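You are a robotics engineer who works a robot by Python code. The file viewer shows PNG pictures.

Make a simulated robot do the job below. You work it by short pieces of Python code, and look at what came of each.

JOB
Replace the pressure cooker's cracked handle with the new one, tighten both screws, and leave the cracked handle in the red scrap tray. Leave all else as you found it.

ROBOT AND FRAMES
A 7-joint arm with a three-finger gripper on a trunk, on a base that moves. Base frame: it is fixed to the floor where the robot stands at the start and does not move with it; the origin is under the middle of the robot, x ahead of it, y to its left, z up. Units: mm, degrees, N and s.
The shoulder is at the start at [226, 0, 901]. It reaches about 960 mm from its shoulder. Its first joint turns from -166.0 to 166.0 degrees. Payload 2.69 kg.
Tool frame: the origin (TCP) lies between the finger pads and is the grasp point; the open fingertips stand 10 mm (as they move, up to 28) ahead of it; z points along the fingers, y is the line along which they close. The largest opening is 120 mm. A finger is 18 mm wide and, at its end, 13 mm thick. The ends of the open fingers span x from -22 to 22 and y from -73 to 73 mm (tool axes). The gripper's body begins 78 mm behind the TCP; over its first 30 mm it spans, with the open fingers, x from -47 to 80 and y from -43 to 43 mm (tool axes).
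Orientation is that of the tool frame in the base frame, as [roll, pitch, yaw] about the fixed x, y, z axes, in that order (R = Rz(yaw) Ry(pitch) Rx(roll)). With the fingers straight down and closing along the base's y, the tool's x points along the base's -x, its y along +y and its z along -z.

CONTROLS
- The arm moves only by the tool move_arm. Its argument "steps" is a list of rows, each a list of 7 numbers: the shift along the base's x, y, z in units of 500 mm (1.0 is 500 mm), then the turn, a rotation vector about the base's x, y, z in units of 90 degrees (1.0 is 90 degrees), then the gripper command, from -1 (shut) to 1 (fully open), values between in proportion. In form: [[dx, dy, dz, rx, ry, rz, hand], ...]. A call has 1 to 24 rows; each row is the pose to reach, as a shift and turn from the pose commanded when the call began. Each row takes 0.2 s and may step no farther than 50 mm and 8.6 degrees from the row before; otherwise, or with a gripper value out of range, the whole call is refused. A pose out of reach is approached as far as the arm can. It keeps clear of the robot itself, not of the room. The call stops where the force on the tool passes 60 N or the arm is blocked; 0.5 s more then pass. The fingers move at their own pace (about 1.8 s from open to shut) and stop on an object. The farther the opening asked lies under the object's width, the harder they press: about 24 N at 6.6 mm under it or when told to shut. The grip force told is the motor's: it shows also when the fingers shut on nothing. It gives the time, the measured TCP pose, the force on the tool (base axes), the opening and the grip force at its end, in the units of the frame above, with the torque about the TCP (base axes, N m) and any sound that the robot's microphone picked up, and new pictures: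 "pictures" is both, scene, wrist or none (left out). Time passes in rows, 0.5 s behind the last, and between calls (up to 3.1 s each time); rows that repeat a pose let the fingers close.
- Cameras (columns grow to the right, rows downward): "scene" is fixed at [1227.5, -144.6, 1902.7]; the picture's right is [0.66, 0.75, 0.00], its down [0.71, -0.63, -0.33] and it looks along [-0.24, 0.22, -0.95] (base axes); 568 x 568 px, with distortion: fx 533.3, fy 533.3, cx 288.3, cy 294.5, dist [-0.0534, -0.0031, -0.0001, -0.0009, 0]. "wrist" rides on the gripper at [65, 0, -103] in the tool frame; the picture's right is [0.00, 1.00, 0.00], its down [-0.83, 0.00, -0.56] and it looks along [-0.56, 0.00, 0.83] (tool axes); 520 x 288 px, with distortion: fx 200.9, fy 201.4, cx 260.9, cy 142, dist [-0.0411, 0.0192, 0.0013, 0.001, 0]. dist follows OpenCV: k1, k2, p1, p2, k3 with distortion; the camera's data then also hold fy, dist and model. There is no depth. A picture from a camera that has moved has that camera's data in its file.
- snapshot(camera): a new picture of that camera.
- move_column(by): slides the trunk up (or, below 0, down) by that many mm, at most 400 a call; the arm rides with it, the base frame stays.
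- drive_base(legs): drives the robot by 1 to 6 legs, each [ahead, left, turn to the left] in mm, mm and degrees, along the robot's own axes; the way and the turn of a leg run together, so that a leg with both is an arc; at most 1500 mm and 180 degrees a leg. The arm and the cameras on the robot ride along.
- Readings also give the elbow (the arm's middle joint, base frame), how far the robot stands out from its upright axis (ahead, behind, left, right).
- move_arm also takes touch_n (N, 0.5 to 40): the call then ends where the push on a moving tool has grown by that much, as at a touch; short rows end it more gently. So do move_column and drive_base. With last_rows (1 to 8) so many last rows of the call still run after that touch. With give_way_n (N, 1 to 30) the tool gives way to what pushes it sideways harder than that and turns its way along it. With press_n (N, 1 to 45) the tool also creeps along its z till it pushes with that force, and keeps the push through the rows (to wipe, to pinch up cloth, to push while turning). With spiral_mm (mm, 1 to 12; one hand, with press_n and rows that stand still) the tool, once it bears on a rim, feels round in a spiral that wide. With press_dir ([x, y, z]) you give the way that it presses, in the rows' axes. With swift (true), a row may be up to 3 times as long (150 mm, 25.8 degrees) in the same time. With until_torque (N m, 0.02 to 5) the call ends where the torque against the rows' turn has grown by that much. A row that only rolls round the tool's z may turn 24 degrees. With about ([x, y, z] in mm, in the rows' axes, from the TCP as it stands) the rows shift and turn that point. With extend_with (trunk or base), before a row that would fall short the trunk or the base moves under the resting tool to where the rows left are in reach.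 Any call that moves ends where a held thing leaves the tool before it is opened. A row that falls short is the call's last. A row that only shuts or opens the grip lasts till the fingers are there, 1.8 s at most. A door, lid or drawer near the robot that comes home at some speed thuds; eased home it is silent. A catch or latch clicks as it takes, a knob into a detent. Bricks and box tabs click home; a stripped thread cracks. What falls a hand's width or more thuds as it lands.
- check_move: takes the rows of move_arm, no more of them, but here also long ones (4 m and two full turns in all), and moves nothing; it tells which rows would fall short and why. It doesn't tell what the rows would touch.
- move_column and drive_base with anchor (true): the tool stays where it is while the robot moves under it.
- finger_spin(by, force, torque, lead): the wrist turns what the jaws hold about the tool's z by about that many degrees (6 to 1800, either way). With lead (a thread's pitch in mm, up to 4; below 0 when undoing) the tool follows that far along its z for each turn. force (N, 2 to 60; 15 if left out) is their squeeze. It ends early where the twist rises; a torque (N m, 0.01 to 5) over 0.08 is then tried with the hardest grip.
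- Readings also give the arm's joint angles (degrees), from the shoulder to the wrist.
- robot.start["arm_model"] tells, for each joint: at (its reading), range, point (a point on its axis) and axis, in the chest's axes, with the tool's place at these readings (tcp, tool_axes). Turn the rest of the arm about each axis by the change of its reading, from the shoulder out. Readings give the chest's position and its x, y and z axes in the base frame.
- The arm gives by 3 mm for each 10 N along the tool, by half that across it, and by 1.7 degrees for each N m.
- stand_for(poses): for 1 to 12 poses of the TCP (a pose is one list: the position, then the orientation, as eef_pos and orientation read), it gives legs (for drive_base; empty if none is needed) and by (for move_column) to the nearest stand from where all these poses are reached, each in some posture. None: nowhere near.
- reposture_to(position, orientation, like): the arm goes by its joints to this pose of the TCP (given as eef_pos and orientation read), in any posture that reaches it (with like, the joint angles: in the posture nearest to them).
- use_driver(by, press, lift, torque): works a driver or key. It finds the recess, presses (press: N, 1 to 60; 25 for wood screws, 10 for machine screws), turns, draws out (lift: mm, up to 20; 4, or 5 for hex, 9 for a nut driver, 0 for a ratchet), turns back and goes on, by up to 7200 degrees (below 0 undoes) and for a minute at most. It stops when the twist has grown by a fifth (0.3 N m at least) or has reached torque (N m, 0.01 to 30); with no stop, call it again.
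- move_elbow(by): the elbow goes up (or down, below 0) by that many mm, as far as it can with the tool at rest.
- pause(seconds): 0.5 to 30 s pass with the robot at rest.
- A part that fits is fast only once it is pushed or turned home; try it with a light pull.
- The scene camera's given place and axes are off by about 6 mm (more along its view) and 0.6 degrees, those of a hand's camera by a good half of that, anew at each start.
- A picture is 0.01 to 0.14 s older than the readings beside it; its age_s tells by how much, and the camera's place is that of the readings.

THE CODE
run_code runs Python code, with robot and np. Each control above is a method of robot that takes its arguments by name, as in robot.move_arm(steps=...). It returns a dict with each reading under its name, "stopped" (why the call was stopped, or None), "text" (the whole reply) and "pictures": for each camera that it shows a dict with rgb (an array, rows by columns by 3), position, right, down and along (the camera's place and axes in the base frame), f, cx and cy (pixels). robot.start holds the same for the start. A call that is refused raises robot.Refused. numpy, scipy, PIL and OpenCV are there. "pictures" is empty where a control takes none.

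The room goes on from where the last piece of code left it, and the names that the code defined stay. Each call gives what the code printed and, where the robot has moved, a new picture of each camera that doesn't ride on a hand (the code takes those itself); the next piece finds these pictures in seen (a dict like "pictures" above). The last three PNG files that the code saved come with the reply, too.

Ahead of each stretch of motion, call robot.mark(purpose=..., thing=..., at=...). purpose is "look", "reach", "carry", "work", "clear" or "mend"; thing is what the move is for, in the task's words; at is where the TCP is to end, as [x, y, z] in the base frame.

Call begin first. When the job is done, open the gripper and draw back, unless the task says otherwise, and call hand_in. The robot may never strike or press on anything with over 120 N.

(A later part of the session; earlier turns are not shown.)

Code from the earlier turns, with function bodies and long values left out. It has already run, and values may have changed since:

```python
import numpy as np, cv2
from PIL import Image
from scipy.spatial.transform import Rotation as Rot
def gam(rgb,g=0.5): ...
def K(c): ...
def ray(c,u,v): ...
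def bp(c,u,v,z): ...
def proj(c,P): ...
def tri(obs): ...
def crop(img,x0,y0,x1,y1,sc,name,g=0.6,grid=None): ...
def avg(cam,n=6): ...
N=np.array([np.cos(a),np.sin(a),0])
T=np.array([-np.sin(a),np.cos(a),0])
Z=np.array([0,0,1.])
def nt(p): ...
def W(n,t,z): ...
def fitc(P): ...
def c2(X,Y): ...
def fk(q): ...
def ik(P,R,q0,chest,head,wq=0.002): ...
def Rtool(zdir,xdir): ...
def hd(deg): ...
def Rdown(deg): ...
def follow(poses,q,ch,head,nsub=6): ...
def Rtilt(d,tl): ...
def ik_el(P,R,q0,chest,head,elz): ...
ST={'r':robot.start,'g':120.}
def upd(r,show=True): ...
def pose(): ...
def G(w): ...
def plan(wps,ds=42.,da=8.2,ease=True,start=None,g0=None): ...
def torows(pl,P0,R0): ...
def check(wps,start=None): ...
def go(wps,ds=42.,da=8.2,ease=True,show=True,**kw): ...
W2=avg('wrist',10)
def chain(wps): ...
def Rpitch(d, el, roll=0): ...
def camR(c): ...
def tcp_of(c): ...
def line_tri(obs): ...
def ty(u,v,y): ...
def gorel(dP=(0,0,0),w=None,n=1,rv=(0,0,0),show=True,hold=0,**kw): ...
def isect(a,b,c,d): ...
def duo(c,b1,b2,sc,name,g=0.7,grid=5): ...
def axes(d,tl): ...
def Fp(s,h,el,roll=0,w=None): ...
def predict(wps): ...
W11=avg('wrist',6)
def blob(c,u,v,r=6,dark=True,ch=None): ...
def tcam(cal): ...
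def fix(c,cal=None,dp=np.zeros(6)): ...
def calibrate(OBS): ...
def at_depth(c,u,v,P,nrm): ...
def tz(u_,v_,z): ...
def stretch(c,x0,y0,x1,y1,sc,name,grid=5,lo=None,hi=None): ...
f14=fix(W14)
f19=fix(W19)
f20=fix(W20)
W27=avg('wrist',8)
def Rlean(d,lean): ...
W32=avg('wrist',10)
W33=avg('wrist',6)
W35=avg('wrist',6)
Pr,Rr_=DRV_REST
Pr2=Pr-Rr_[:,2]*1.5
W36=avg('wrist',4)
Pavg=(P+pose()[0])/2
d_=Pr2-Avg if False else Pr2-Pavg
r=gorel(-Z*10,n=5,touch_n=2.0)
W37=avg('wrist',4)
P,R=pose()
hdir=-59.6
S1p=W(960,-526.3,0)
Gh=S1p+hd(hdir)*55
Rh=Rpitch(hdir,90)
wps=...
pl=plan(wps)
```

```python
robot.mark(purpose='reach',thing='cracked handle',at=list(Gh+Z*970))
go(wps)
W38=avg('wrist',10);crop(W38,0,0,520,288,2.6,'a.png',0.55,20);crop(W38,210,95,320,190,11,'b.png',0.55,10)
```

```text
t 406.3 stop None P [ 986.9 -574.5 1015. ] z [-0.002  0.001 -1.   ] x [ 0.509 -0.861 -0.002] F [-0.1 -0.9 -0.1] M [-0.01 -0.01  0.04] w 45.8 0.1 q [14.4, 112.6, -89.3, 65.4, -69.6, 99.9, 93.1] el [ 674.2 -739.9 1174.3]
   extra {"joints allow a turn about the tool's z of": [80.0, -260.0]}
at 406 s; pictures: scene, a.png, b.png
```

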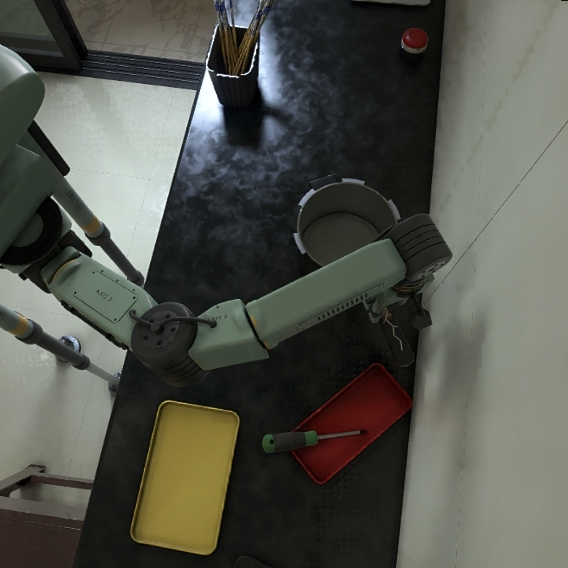

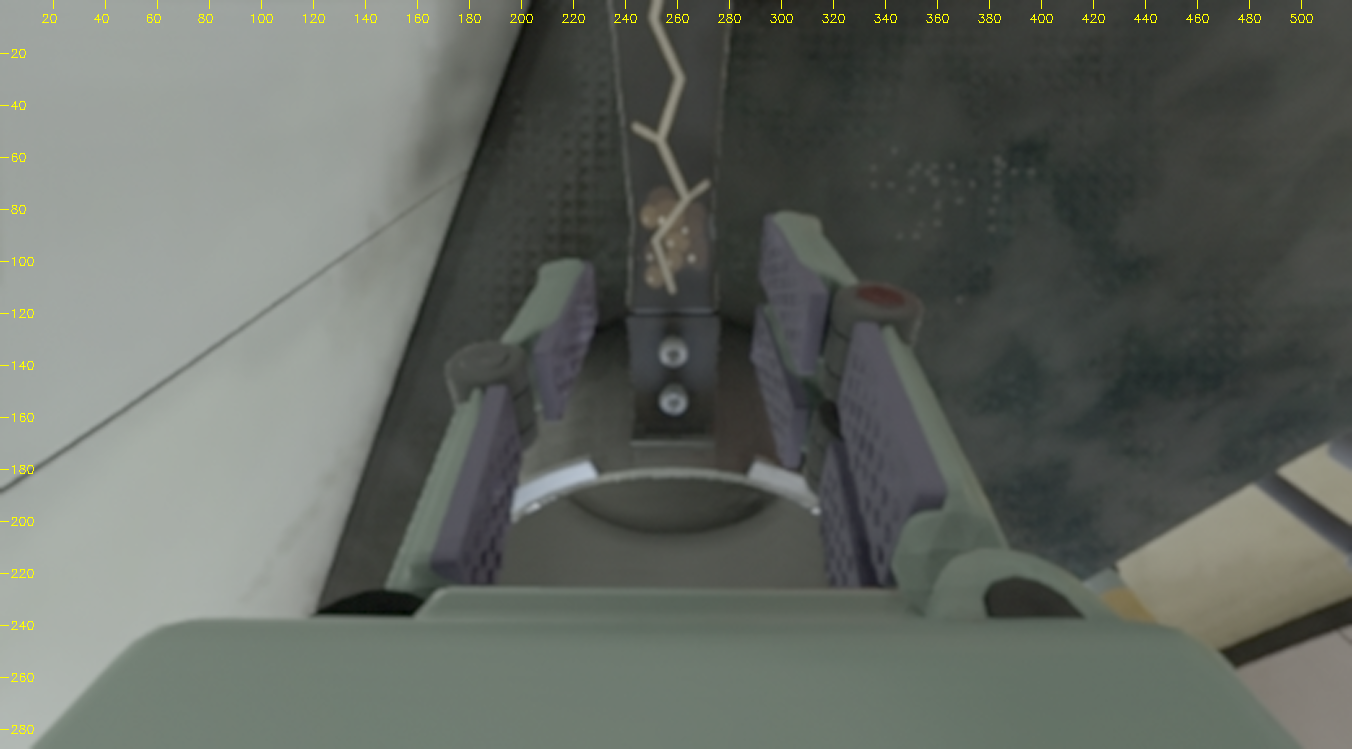

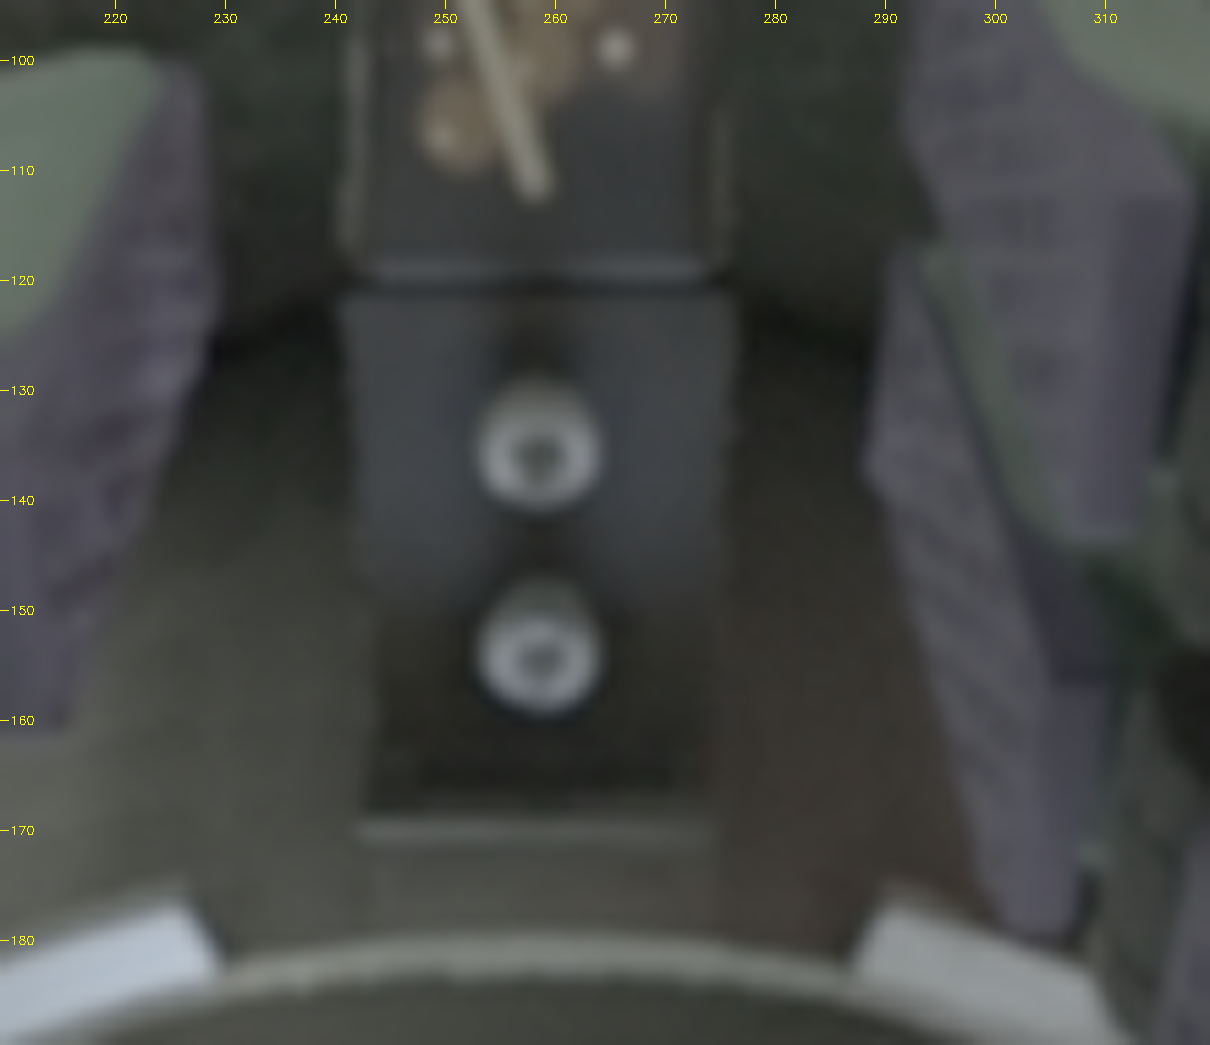

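```python
f38=fix(W38)
def ab(p,d=hdir,o=S1p): 
    v=np.array(p)-o;return np.round([v@hd(d),v@hd(d+90),p[2]],1)
print('s1',ab(bp(f38,258.6,154.3,965.5)),'s2',ab(bp(f38,258.5,135.9,965.5)))
for v_,l,r_ in [(122,240.7,276.6),(148,242.5,274.8),(100,242,274.5),(60,239.3,276),(30,236.7,278),(3,234,280)]:
    a_,b_=bp(f38,l,v_,956),bp(f38,r_,v_,956);print(v_,ab((a_+b_)/2),round(np.linalg.norm(a_-b_),1))
print('face',ab(bp(f38,258.5,163,956)),'plate top',ab(bp(f38,258.5,170,962)),'rim',ab(bp(f38,258.5,181.5,983)))
print('diam',np.linalg.norm(bp(f38,252.9,135.9,964.5)-bp(f38,264.2,135.9,964.5)))
S3=avg('scene',4)
for nm,a_,b_ in [('fork',(253.5,53),(311.5,55)),('fork2',(263.3,75.5),(299.5,50.3)),('start',(258.3,111.5),(287.5,31))]:
    P_,res=tri([(f38,*a_),(f14,*b_)]);print(nm,ab(P_),res)
for nm,a_,b_ in [('fork',(253.5,53),(413.5,55)),('fork2',(263.3,75.5),(373.5,44.5))]:
    P_,res=tri([(f38,*a_),(f20,*b_)]);print(nm,ab(P_),res)
print(ab(tcp_of(W38)[0]),ab(pose()[0]))
```

```text
s1 [2.200e+00 2.000e-01 9.655e+02] s2 [2.290e+01 3.000e-01 9.655e+02]
122 [3.20e+01 3.00e-01 9.56e+02] 33.0
148 [2.90e+00 3.00e-01 9.56e+02] 32.3
100 [5.33e+01 6.00e-01 9.56e+02] 28.0
60 [ 86.2   1.  956. ] 28.5
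30 [106.9   1.2 956. ] 29.8
3 [123.2   1.4 956. ] 31.3
face [-1.64e+01  5.00e-01  9.56e+02] plate top [-2.08e+01  4.00e-01  9.62e+02] rim [-1.65e+01  2.00e-01  9.83e+02]
diam 10.285302140928737
fork [ 90.8   4.2 953.3] [0.01 0.01]
fork2 [ 73.4  -3.8 952.9] [0.27 0.27]
start [4.200e+01 4.000e-01 9.549e+02] [0.22 0.22]
fork [ 92.1   3.5 958.1] [0.75 0.75]
fork2 [ 75.2  -4.  957.7] [0.69 0.69]
[ 5.6000e+01 -8.0000e-01  1.0142e+03] [  55.2   -1.2 1015. ]
at 406 s; pictures: none, as the robot has not moved
```

```python
hdir2=-59.2;Rh=Rpitch(hdir2,90)
Pg=S1p+hd(hdir)*20.5+hd(hdir+90)*0.3+Z*966
robot.mark(purpose='reach',thing='cracked handle',at=list(Pg))
ST['r']=dict(ST['r']);ST['r']['eef_pos']=list((tcp_of(W38)[0]+pose()[0])/2)
go([(Pg+hd(hdir)*12+Z*22,Rh,44),(Pg+Z*8,Rh,44)],ds=18,show=False)
go([(Pg,Rh,44)],ds=4,touch_n=3,ease=False)
W39=avg('wrist',8);crop(W39,0,0,520,288,2.6,'a.png',0.55,20);crop(W39,200,70,330,190,9,'b.png',0.55,10)
```

```text
t 408.9 stop None P [ 970.4 -543.5  965.1] z [ 0.006 -0.    -1.   ] x [ 0.514 -0.858  0.003] F [ 0.   0.2 -0.2] M [-0.01 -0.   -0.02] w 45.2 0.0 q [15.7, 109.0, -89.3, 75.2, -72.0, 95.2, 100.1] el [ 679.6 -754.3 1153.1]
   extra {"joints allow a turn about the tool's z of": [80.0, -270.0]}
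at 409 s; pictures: scene, a.png, b.png
```

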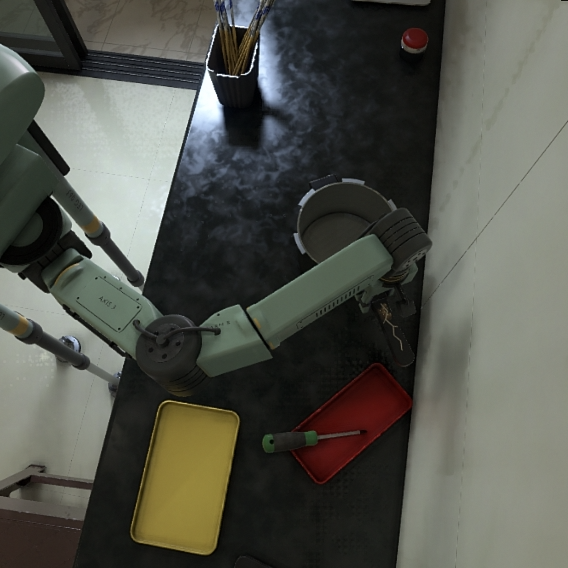

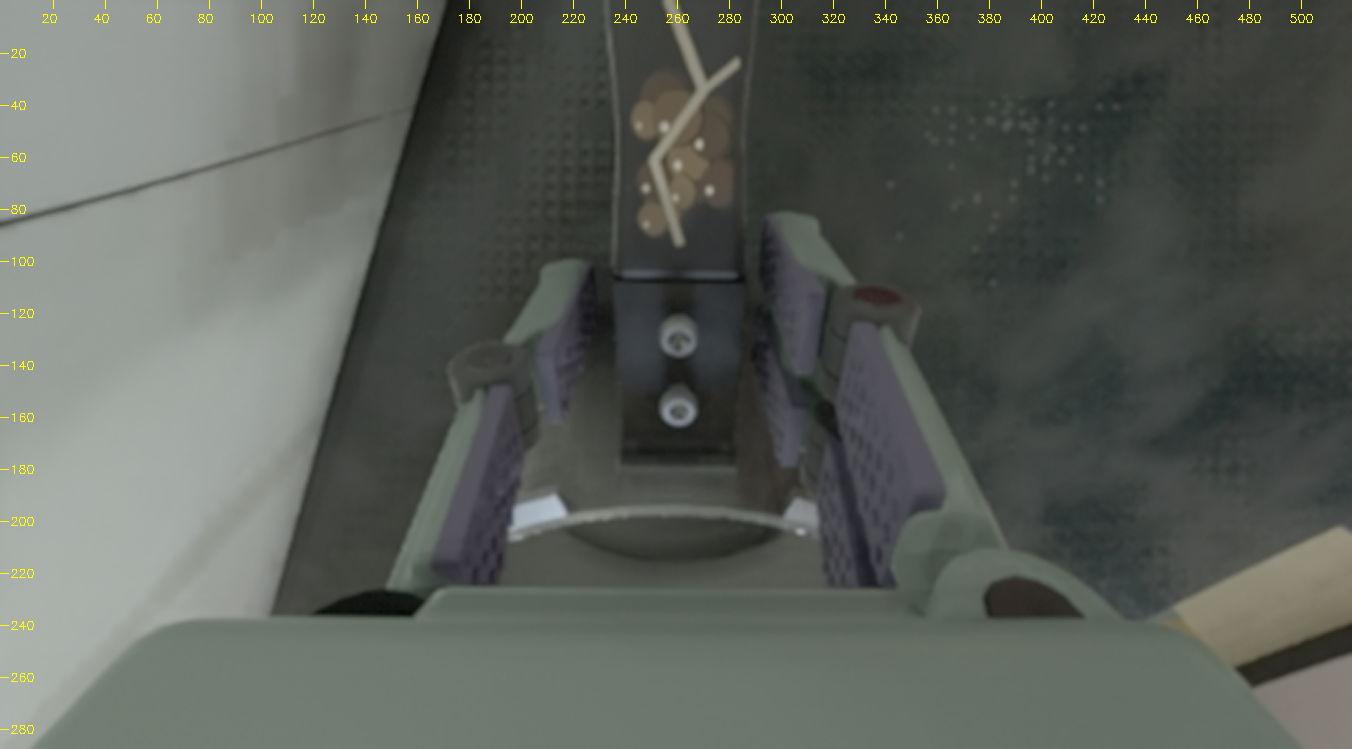

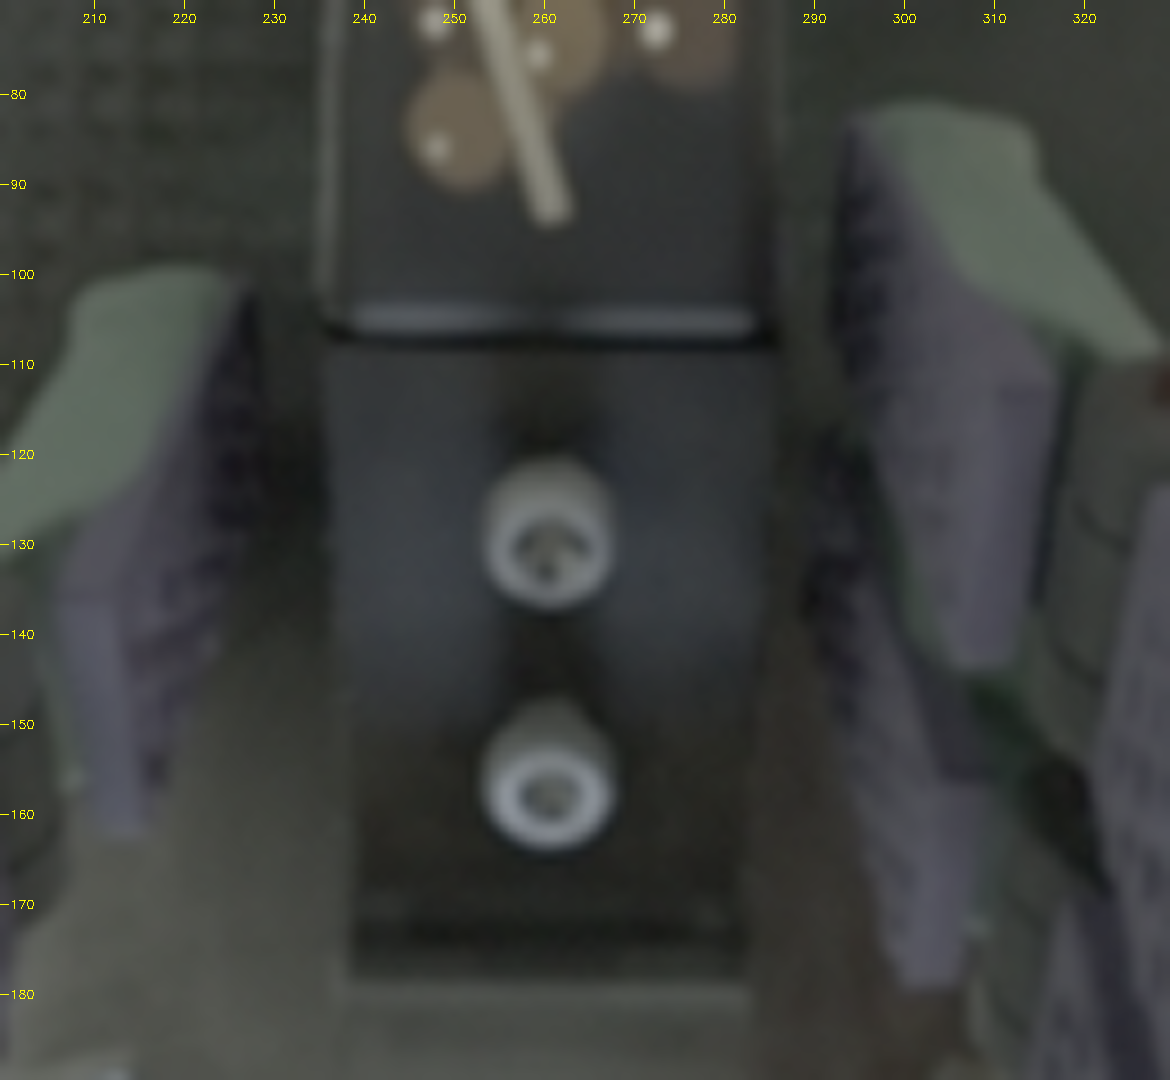

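```python
gorel(w=0,n=1,hold=1)
W40=avg('wrist',8);SEAT=tcp_of(W40);print(ab(SEAT[0]),ab(pose()[0]))
robot.mark(purpose='work',thing='cracked handle',at=list(SEAT[0]+hd(hdir2)*45))
r=gorel(hd(hdir2)*6,n=6,touch_n=3.5)
print(ab(pose()[0]))
W41=avg('wrist',8);crop(W40,200,70,330,210,7,'a.png',0.55,10);crop(W41,200,70,330,210,7,'b.png',0.55,10)
```

```text
t 409.9 stop None P [ 970.2 -543.8  965.2] z [ 0.005 -0.001 -1.   ] x [ 0.514 -0.858  0.003] F [-1.1 -0.8 -0.1] M [0.01 0.   0.01] w 31.8 24.6 q [15.7, 109.0, -89.3, 75.1, -72.0, 95.2, 100.1] el [ 679.6 -754.3 1153.1]
   extra {'mean force': [-0.36, -0.31, -0.16], "joints allow a turn about the tool's z of": [80.0, -270.0]}
[ 2.050e+01 -2.000e-01  9.653e+02] [ 20.2  -0.  965.2]
t 411.3 stop stopped in row 4: the force on the tool changed by as much as was asked; the commanded pose now lies on the row's line, as far along as the tool got P [ 972.6 -545.6  966.7] z [ 0.004  0.    -1.   ] x [ 0.514 -0.858  0.002] F [-0.   1.7 -0.4] M [ 0.02  0.01 -0.03] w 31.8 23.7 q [15.8, 108.9, -89.3, 75.0, -72.0, 95.2, 99.8] el [ 676.9 -753.5 1157.8]
   extra {"joints allow a turn about the tool's z of": [80.0, -270.0], 'stopped in row 4': "the force on the tool changed by as much as was asked; the commanded pose now lies on the row's line, as far along as the tool got"}
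[ 23.    1.1 966.7]
at 411 s; pictures: scene, a.png, b.png
```

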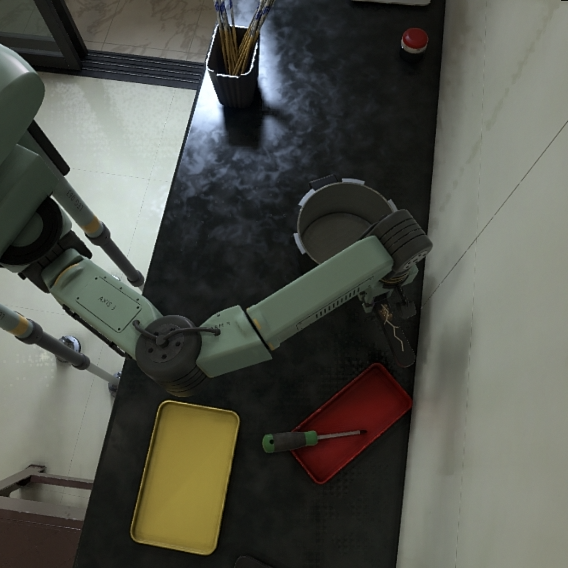

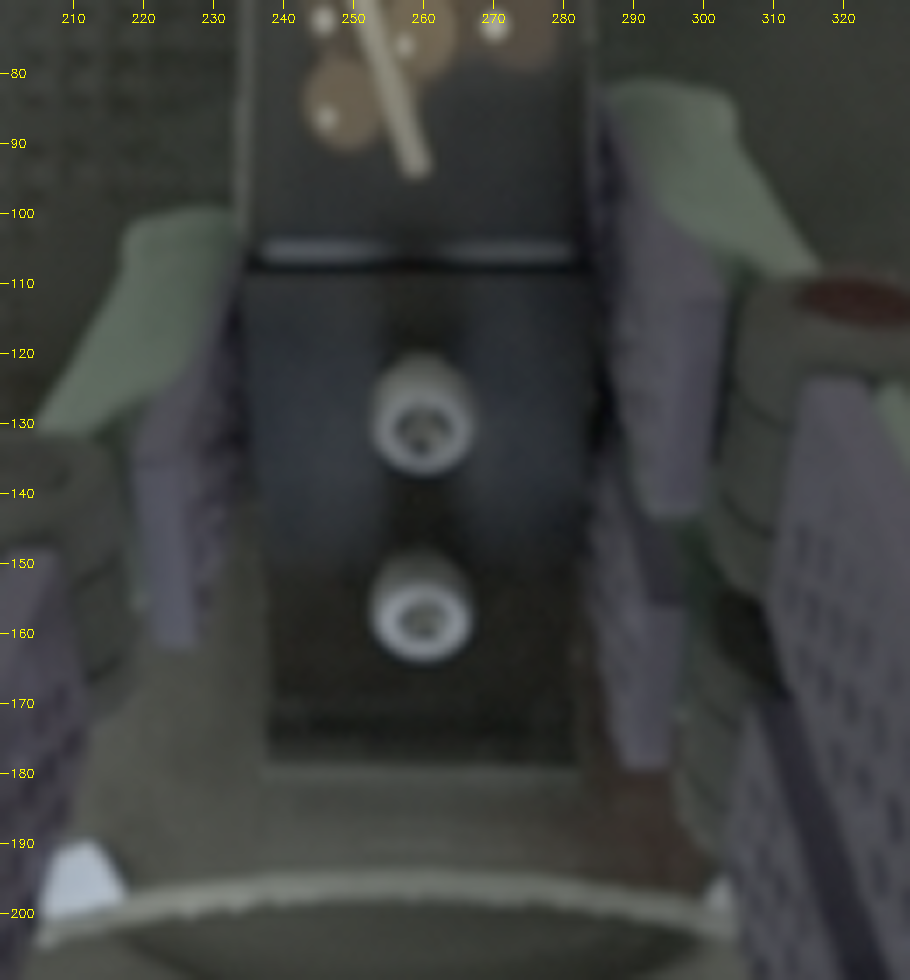

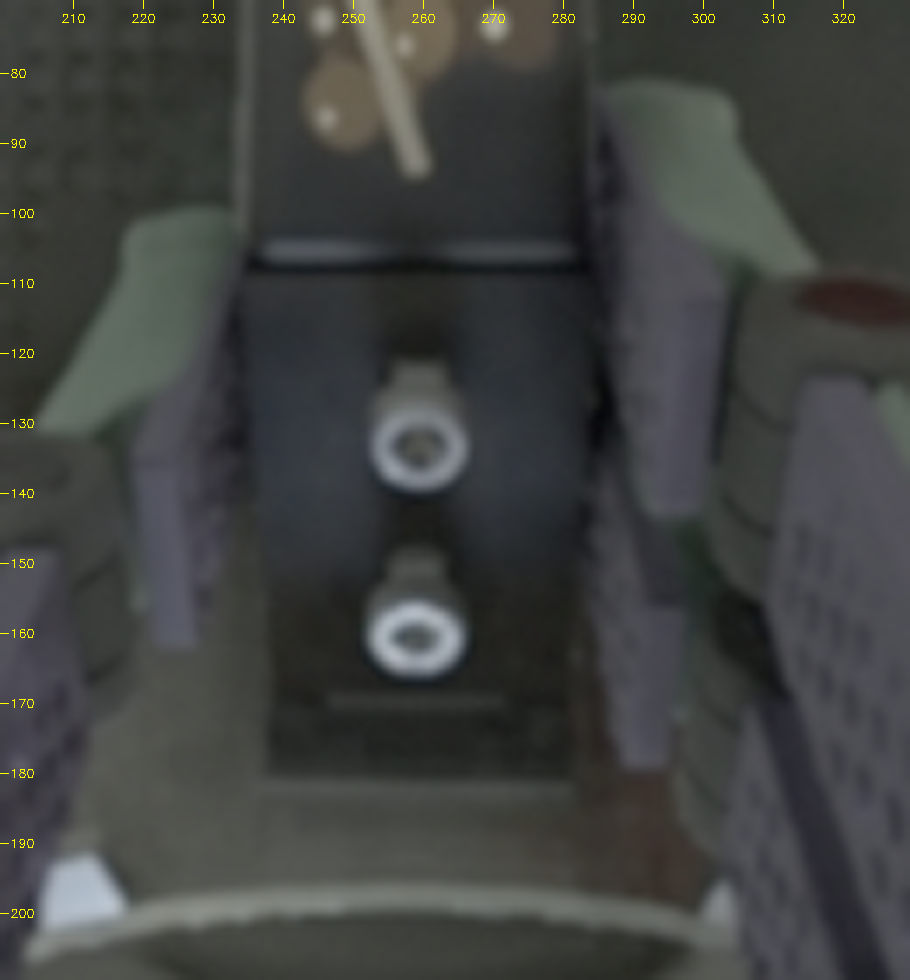

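```python
W41=avg('wrist',16)
a_=stretch(W40,238,100,282,185,12,'a.png',5,lo=3,hi=75);b_=stretch(W41,238,100,282,185,12,'a.png',5,lo=3,hi=75)
Image.fromarray(np.hstack([a_,b_])).save('a.png')
f39,f40,f41,f32,f33=fix(W39),fix(W40),fix(W41),fix(W32),fix(W33)
P_,res=tri([(f38,258.5,135.9),(f39,260.6,130.6),(f32,275.3,69.3),(f33,249.8,73)]);print('s2 top',ab(P_),res)
print('plate z by width',[ (z,np.round(np.linalg.norm(bp(f39,235.6,108,z)-bp(f39,285.8,108,z)),1)) for z in (952,954,956,958)])
for z in (954,956):
    print(z,'seam',ab(bp(f40,259.5,107.3,z)),'face',ab(bp(f41,259.5,169.5,z)),ab(bp(f40,259.5,169.5,z)))
f11=fix(W11)
print('new: holes',nt(bp(f11,500,144.7,874)),nt(bp(f11,496.5,133.9,874)),'seam',nt(bp(f11,483,145,874)),nt(bp(f11,519,158.5,874)),'face',nt(bp(f11,478.5,121.3,874)))
```

```text
s2 top [ 2.150e+01 -2.000e-01  9.642e+02] [0.73 0.91 0.45 0.37]
plate z by width [(952, np.float64(32.1)), (954, np.float64(31.6)), (956, np.float64(31.1)), (958, np.float64(30.5))]
954 seam [ 3.17e+01 -1.00e-01  9.54e+02] face [-1.77e+01 -2.00e-01  9.54e+02] [-1.96e+01 -6.00e-01  9.54e+02]
956 seam [ 3.25e+01 -1.00e-01  9.56e+02] face [-1.59e+01 -2.00e-01  9.56e+02] [-1.79e+01 -6.00e-01  9.56e+02]
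new: holes [  926.9 -1079.1   874. ] [  946.6 -1083.7   874. ] seam [  916.6 -1059.8   874. ] [  912.2 -1089.    874. ] face [  963.  -1071.6   874. ]
at 411 s; pictures: a.png
```

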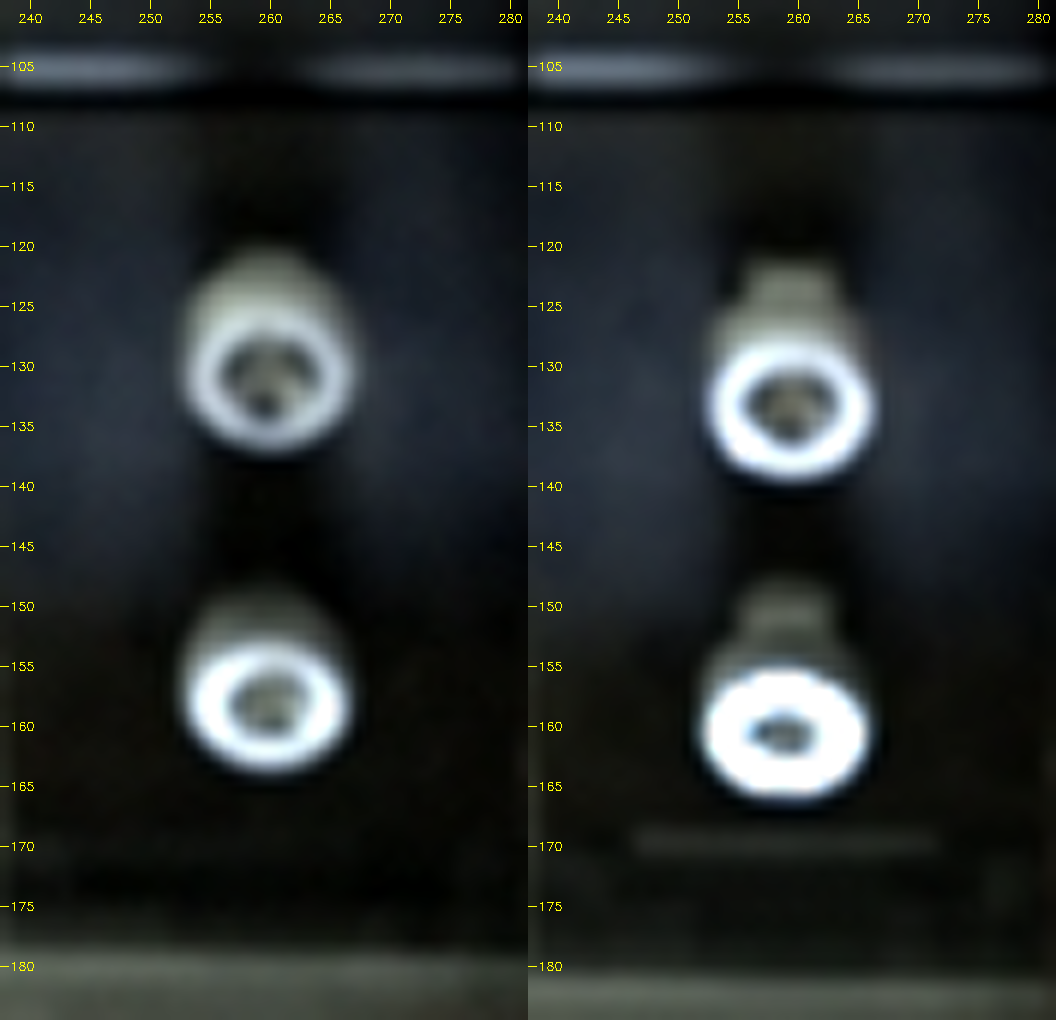

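```python
robot.mark(purpose='clear',thing='cracked handle',at=list(SEAT[0]+Z*60))
gorel(-hd(hdir2)*2.4,n=2,show=False)
ST['g']=34;gorel(w=44,n=2,show=False)
W42=avg('wrist',8);crop(W42,200,70,330,210,7,'a.png',0.55,10)
f35=fix(W35);f42=fix(W42)
# new handle outline from earlier views
f2=fix(W2)
print('new handle',nt(bp(f2,259.5,152,873)),nt(bp(f2,326.7,169.9,874)),nt(bp(f2,335.9,172.6,874)),[nt(bp(f2,*p,873)) for p in [(275,149),(272,163),(300,157.3),(297,168.5)]])
for z in (972,976,980,984):
    print(z,'rim',ab(bp(f38,258.5,179.7,z)),ab(bp(f39,259,194.5,z)),ab(bp(f35,267,49,z)),ab(bp(f19,233.3,41,z)))
```

```text
new handle [  791.6 -1049.1   873. ] [  927.9 -1079.5   874. ] [  948.2 -1084.8   874. ] [array([  819.5, -1039.6,   873. ]), array([  818., -1073.,   873.]), array([  869.2, -1054.3,   873. ]), array([  868.8, -1082.2,   873. ])]
972 rim [-2.49e+01  3.00e-01  9.72e+02] [-2.75e+01 -2.00e-01  9.72e+02] [-1.95e+01  9.00e-01  9.72e+02] [-20.8   4.1 972. ]
976 rim [-2.10e+01  3.00e-01  9.76e+02] [-2.30e+01 -2.00e-01  9.76e+02] [-2.02e+01  6.00e-01  9.76e+02] [-20.7   4.7 976. ]
980 rim [-1.71e+01  2.00e-01  9.80e+02] [-1.86e+01 -3.00e-01  9.80e+02] [-2.08e+01  3.00e-01  9.80e+02] [-20.5   5.4 980. ]
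984 rim [-1.33e+01  2.00e-01  9.84e+02] [-1.41e+01 -3.00e-01  9.84e+02] [-2.14e+01 -1.00e-01  9.84e+02] [-20.4   6.1 984. ]
at 414 s; pictures: scene, a.png
```

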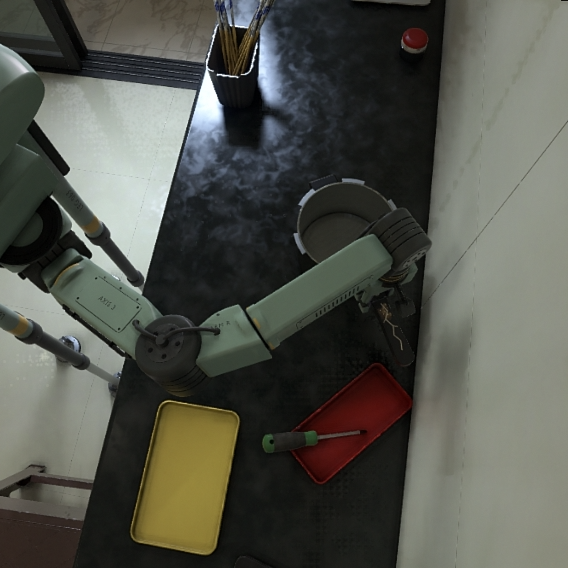

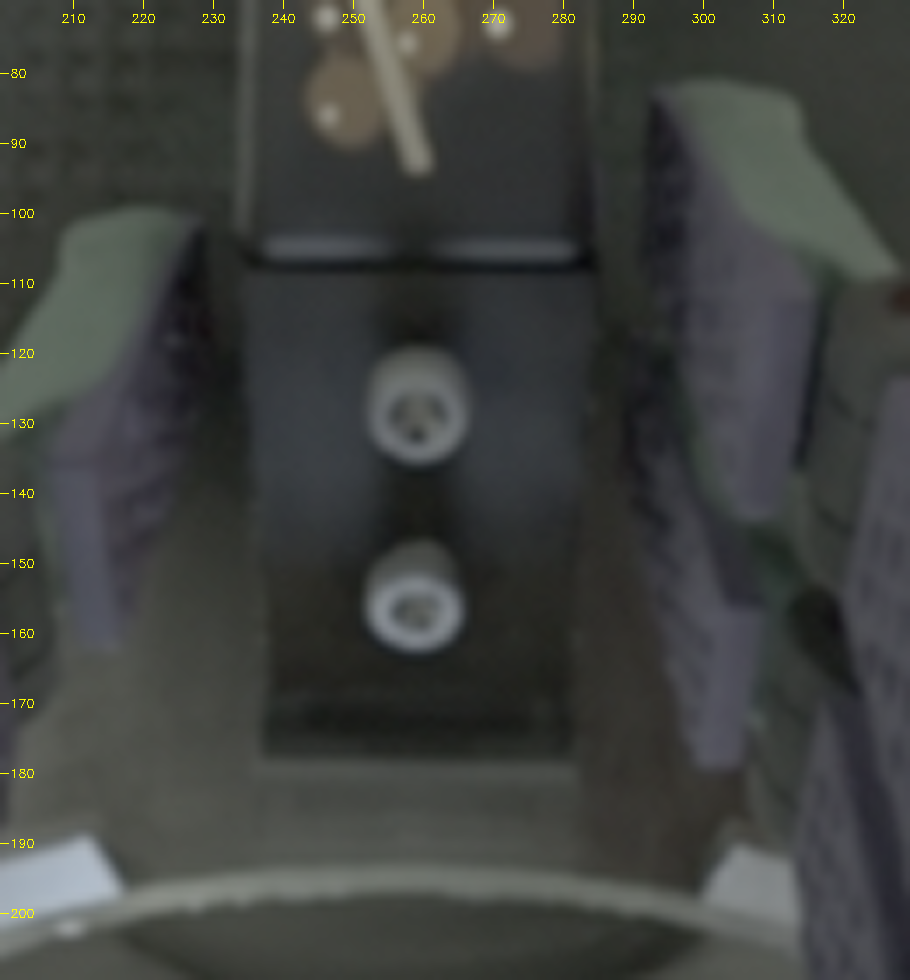

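```python
P,R=pose()
Gn=W(851,-1062.5,883);Rn=Rpitch(-12.9,90)
wps=[(P+Z*42+hd(hdir)*10,R,44),(W(940,-700,1025),Rpitch(-48,90),46),(W(865,-960,985),Rpitch(-22,90),48),(Gn+Z*45,Rn,48)]
print(chain(wps+[(Gn,Rn),(Gn+Z*80,Rn),(W(800,-850,1010),Rpitch(50,90)),(W(850,-660,940),Rpitch(120,90)),(W(850,-660,885),Rpitch(120,90))]))
robot.mark(purpose='reach',thing='new handle',at=list(Gn))
go(wps)
W43=avg('wrist',8);crop(W43,0,0,520,288,2.6,'a.png',0.5,20)
```

```text
every row is in reach
t 417.7 stop None P [  849.2 -1062.    926.5] z [-0.002  0.    -1.   ] x [ 0.975 -0.223 -0.002] F [0.3 0.  0.3] M [-0.02  0.02 -0.01] w 47.8 0.1 q [52.2, 100.4, -87.4, 51.3, -83.5, 98.6, -6.6] el [ 527.2 -911.1 1104.9]
   extra {"joints allow a turn about the tool's z of": [180.0, -160.0]}
at 418 s; pictures: scene, a.png
```

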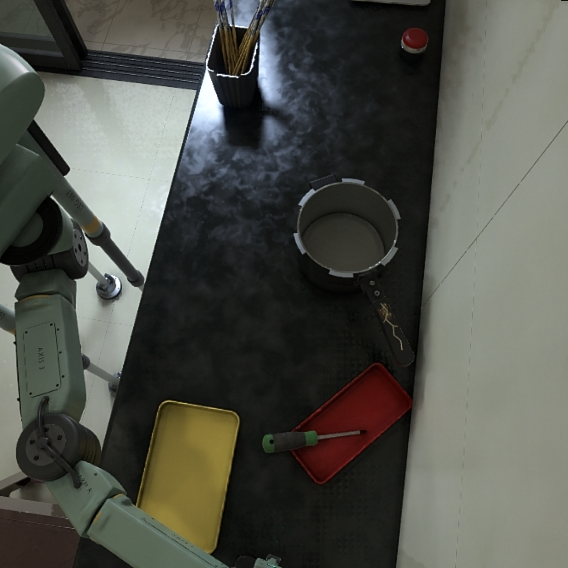

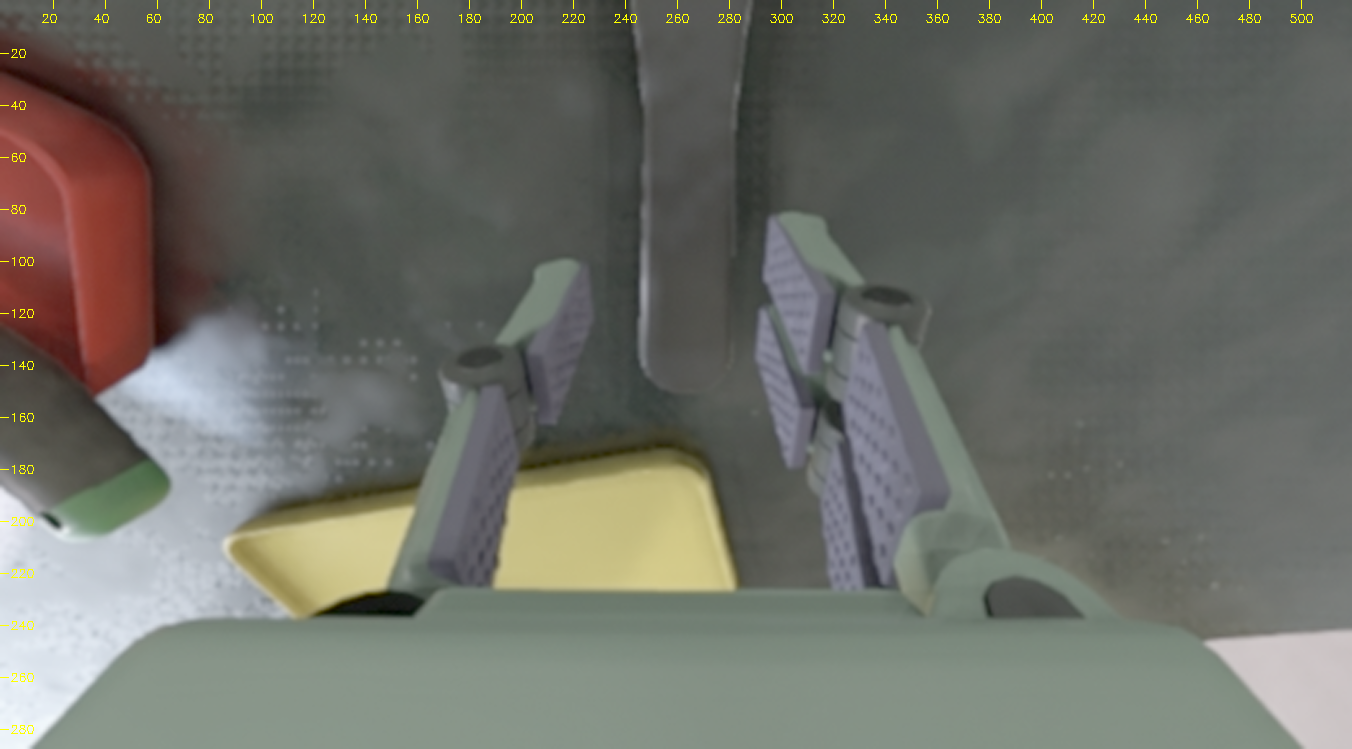

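```python
f43=fix(W43);P,R=tcp_of(W43)
c1=bp(f43,265.7,10,872);c2_=bp(f43,264.3,70,871);c3=bp(f43,263.3,130,870)
print([np.round(R.T@(c-P),1) for c in (c1,c2_,c3)],nt(c1),nt(c3))
dn=np.degrees(np.arctan2((c1-c3)@T,(c1-c3)@N));print(dn)
e_=bp(f43,263.3,150.5,870);print('end',nt(e_))
Gn=e_+hd(dn)*76;Gn[2]=884;Rn=Rpitch(dn,90);print(nt(Gn))
ST['r']=dict(ST['r']);ST['r']['eef_pos']=list((P+pose()[0])/2)
go([(Gn+Z*10,Rn,44)],ds=20,show=False)
go([(Gn,Rn,44)],ds=5,touch_n=3,ease=False)
if ST['r']['stopped']: gorel(Z*2,show=False)
gorel(w=0,n=1,hold=1)
W44=avg('wrist',6);crop(W44,0,0,520,288,2.6,'a.png',0.5,20)
NEWPICK=tcp_of(W44)
```

```text
[array([63.1,  3.9, 54. ]), array([23.3,  3.5, 55.1]), array([-31.3,   3.2,  56.1])] [  908.9 -1080.3   872. ] [  817.1 -1058.5   870. ]
-13.363429282256156
end [  794.2 -1053.4   870. ]
[  868.1 -1071.    884. ]
t 419.8 stop None P [  870.  -1071.1   883.3] z [-0.002 -0.001 -1.   ] x [ 0.973 -0.232 -0.002] F [-0.  -0.6 -0.3] M [-0.01 -0.03  0.  ] w 44.3 0.0 q [47.3, 97.0, -89.6, 43.7, -85.5, 95.4, -9.3] el [ 553.6 -901.7 1082.4]
   extra {"joints allow a turn about the tool's z of": [180.0, -160.0]}
t 420.8 stop None P [  869.7 -1071.2   883.3] z [-0.002 -0.001 -1.   ] x [ 0.973 -0.232 -0.002] F [-1.1  0.1  0.5] M [-0.03  0.01  0.04] w 33.6 24.6 q [47.4, 97.0, -89.6, 43.8, -85.5, 95.4, -9.3] el [ 553.2 -901.9 1082. ]
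   extra {'mean force': [-0.24, -0.03, -0.32], "joints allow a turn about the tool's z of": [180.0, -160.0]}
at 421 s; pictures: scene, a.png
```

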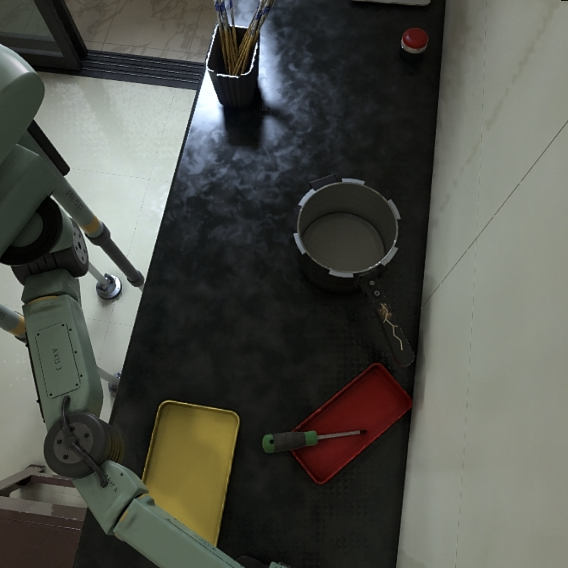

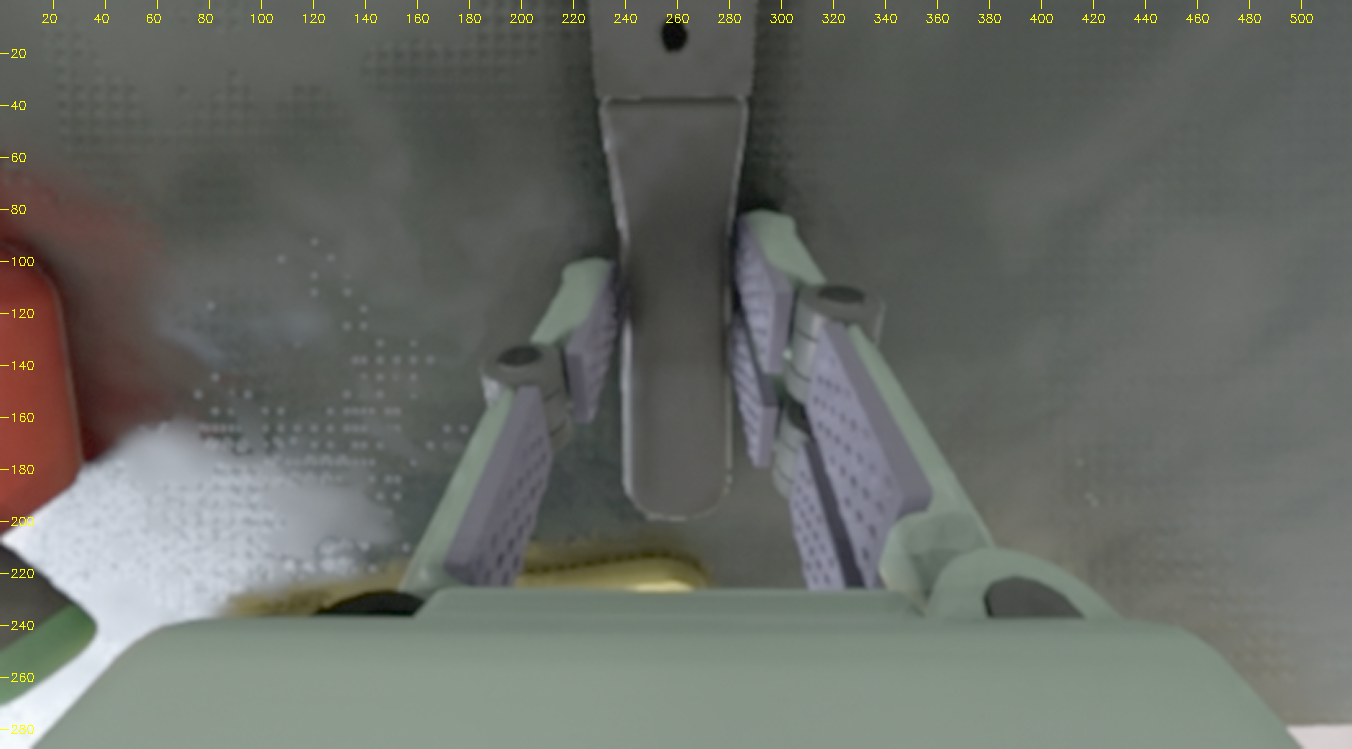

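```python
P,R=pose()
Rq=Rpitch(120.8,90);Pq=W(840,-629,P[2])
wps=[(P+Z*55+W(-8,6,0),R,None),(W(830,-970,985),Rpitch(20,90),None),(W(815,-800,985),Rpitch(75,90),None),(Pq+Z*50+W(0,-15,0),Rpitch(116,90),None),(Pq+Z*8,Rq,None)]
print(chain(wps))
robot.mark(purpose='carry',thing='new handle',at=list(Pq))
ST['g']=0
go(wps)
r=gorel(-Z*14,n=6,touch_n=2.5)
W45=avg('wrist',6);crop(W45,0,0,520,288,2.6,'a.png',0.5,20)
```

```text
every row is in reach
t 425.3 stop None P [ 841.5 -627.3  891.1] z [ 0.001  0.002 -1.   ] x [-0.509  0.861  0.002] F [ 0.7 -0.1 -1.3] M [-0.04  0.   -0.02] w 33.1 23.7 q [41.2, 97.6, -81.8, 109.6, -80.0, 95.0, -70.5] el [ 585.3 -878.8 1087.4]
   extra {"joints allow a turn about the tool's z of": [250.0, -100.0]}
t 426.9 stop stopped in row 6: the force on the tool changed by as much as was asked; the commanded pose now lies on the row's line, as far along as the tool got P [ 839.7 -628.4  883.9] z [ 0.002  0.003 -1.   ] x [-0.508  0.862  0.002] F [-0.5  0.2 -1. ] M [-0.02 -0.01 -0.03] w 33.1 23.8 q [41.5, 97.1, -82.5, 110.0, -80.7, 94.5, -70.5] el [ 584.6 -881.4 1084.5]
   extra {"joints allow a turn about the tool's z of": [250.0, -100.0], 'stopped in row 6': "the force on the tool changed by as much as was asked; the commanded pose now lies on the row's line, as far along as the tool got"}
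at 427 s; pictures: scene, a.png
```

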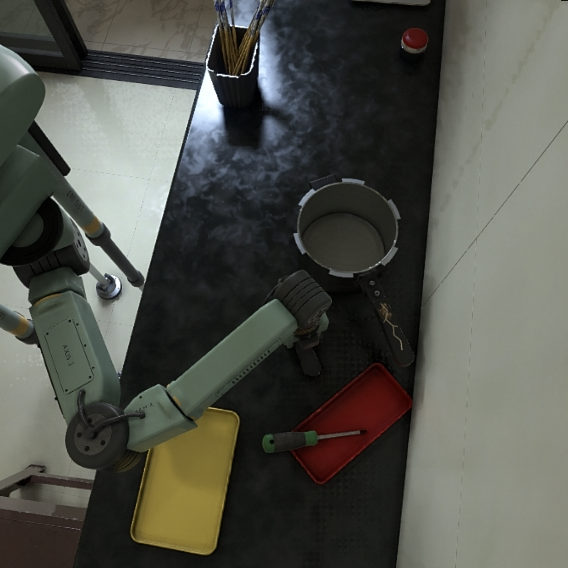

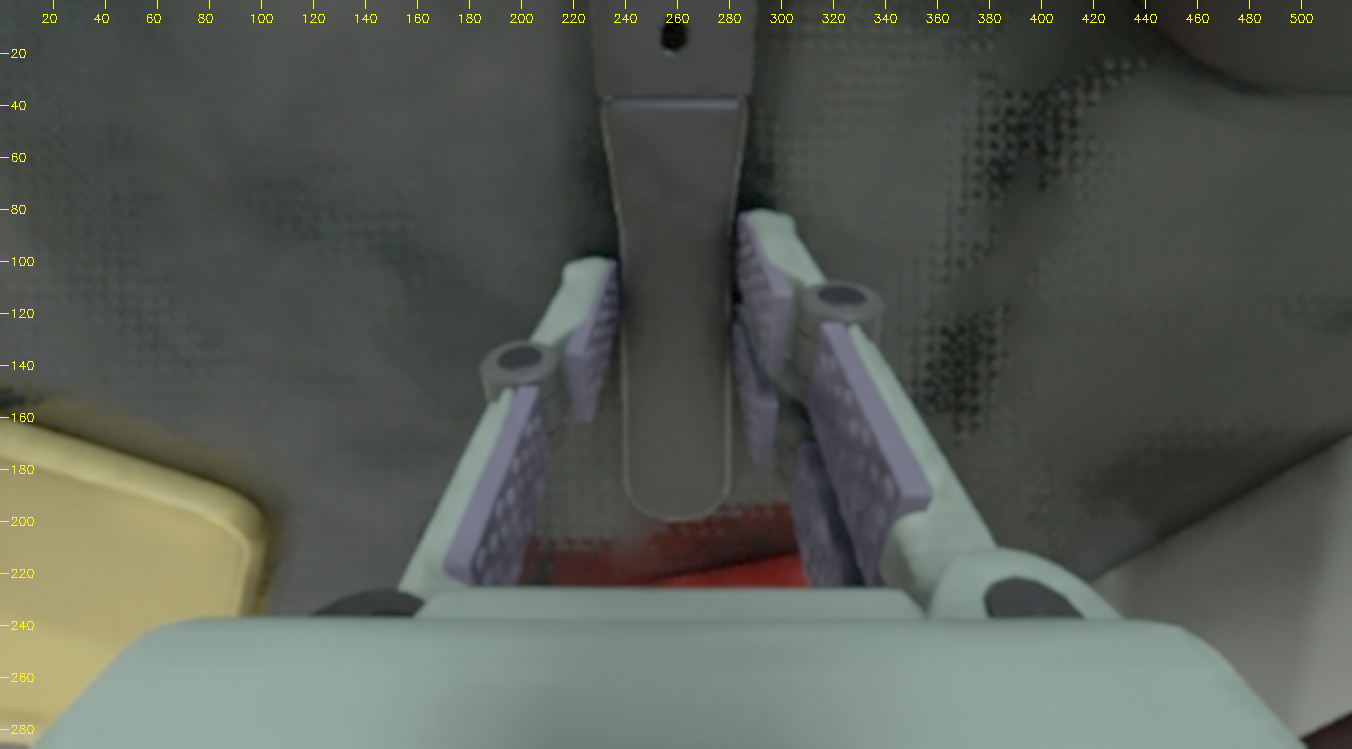

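```python
robot.mark(purpose='clear',thing='new handle',at=list(pose()[0]+Z*50))
ST['g']=35;gorel(w=45,n=2,show=False)
P,R=pose()
f42=fix(W42)
s2=bp(f42,259.3,128.7,964.2);s1=bp(f42,258.8,156.6,964.2);print(ab(s2),ab(s1))
Rk=Rpitch(-53,90);HOLD=np.array([-6.5,0,0])
def over(p,tipz,R=None):
    R=Rk if R is None else R
    q=np.array(p,float)-R@HOLD;q[2]=tipz+28;return q
wps=[(P+Z*45,Rpitch(112,90),45),(W(860,-620,1010),Rpitch(50,90),32),(W(925,-585,1022),Rpitch(-10,90),22),(over(s2,985),Rpitch(-48,90),18),(over(s2,972),Rk,18)]
print(chain(wps))
robot.mark(purpose='reach',thing='outer screw',at=list(over(s2,959)))
go(wps)
W46=avg('wrist',8);crop(W46,215,65,310,175,9,'a.png',0.55,10)
```

```text
[ 22.6   1.  964.2] [  1.3   1.2 964.2]
every row is in reach
t 434.0 stop None P [ 975.1 -551.8 1000. ] z [ 0.005 -0.001 -1.   ] x [ 0.606 -0.795  0.003] F [ 0.1  0.3 -0.1] M [-0.    0.01  0.  ] w 18.4 0.1 q [14.8, 115.5, -93.7, 70.8, -64.9, 94.7, 89.6] el [ 667.3 -740.8 1189. ]
   extra {"joints allow a turn about the tool's z of": [80.0, -260.0]}
at 434 s; pictures: scene, a.png
```

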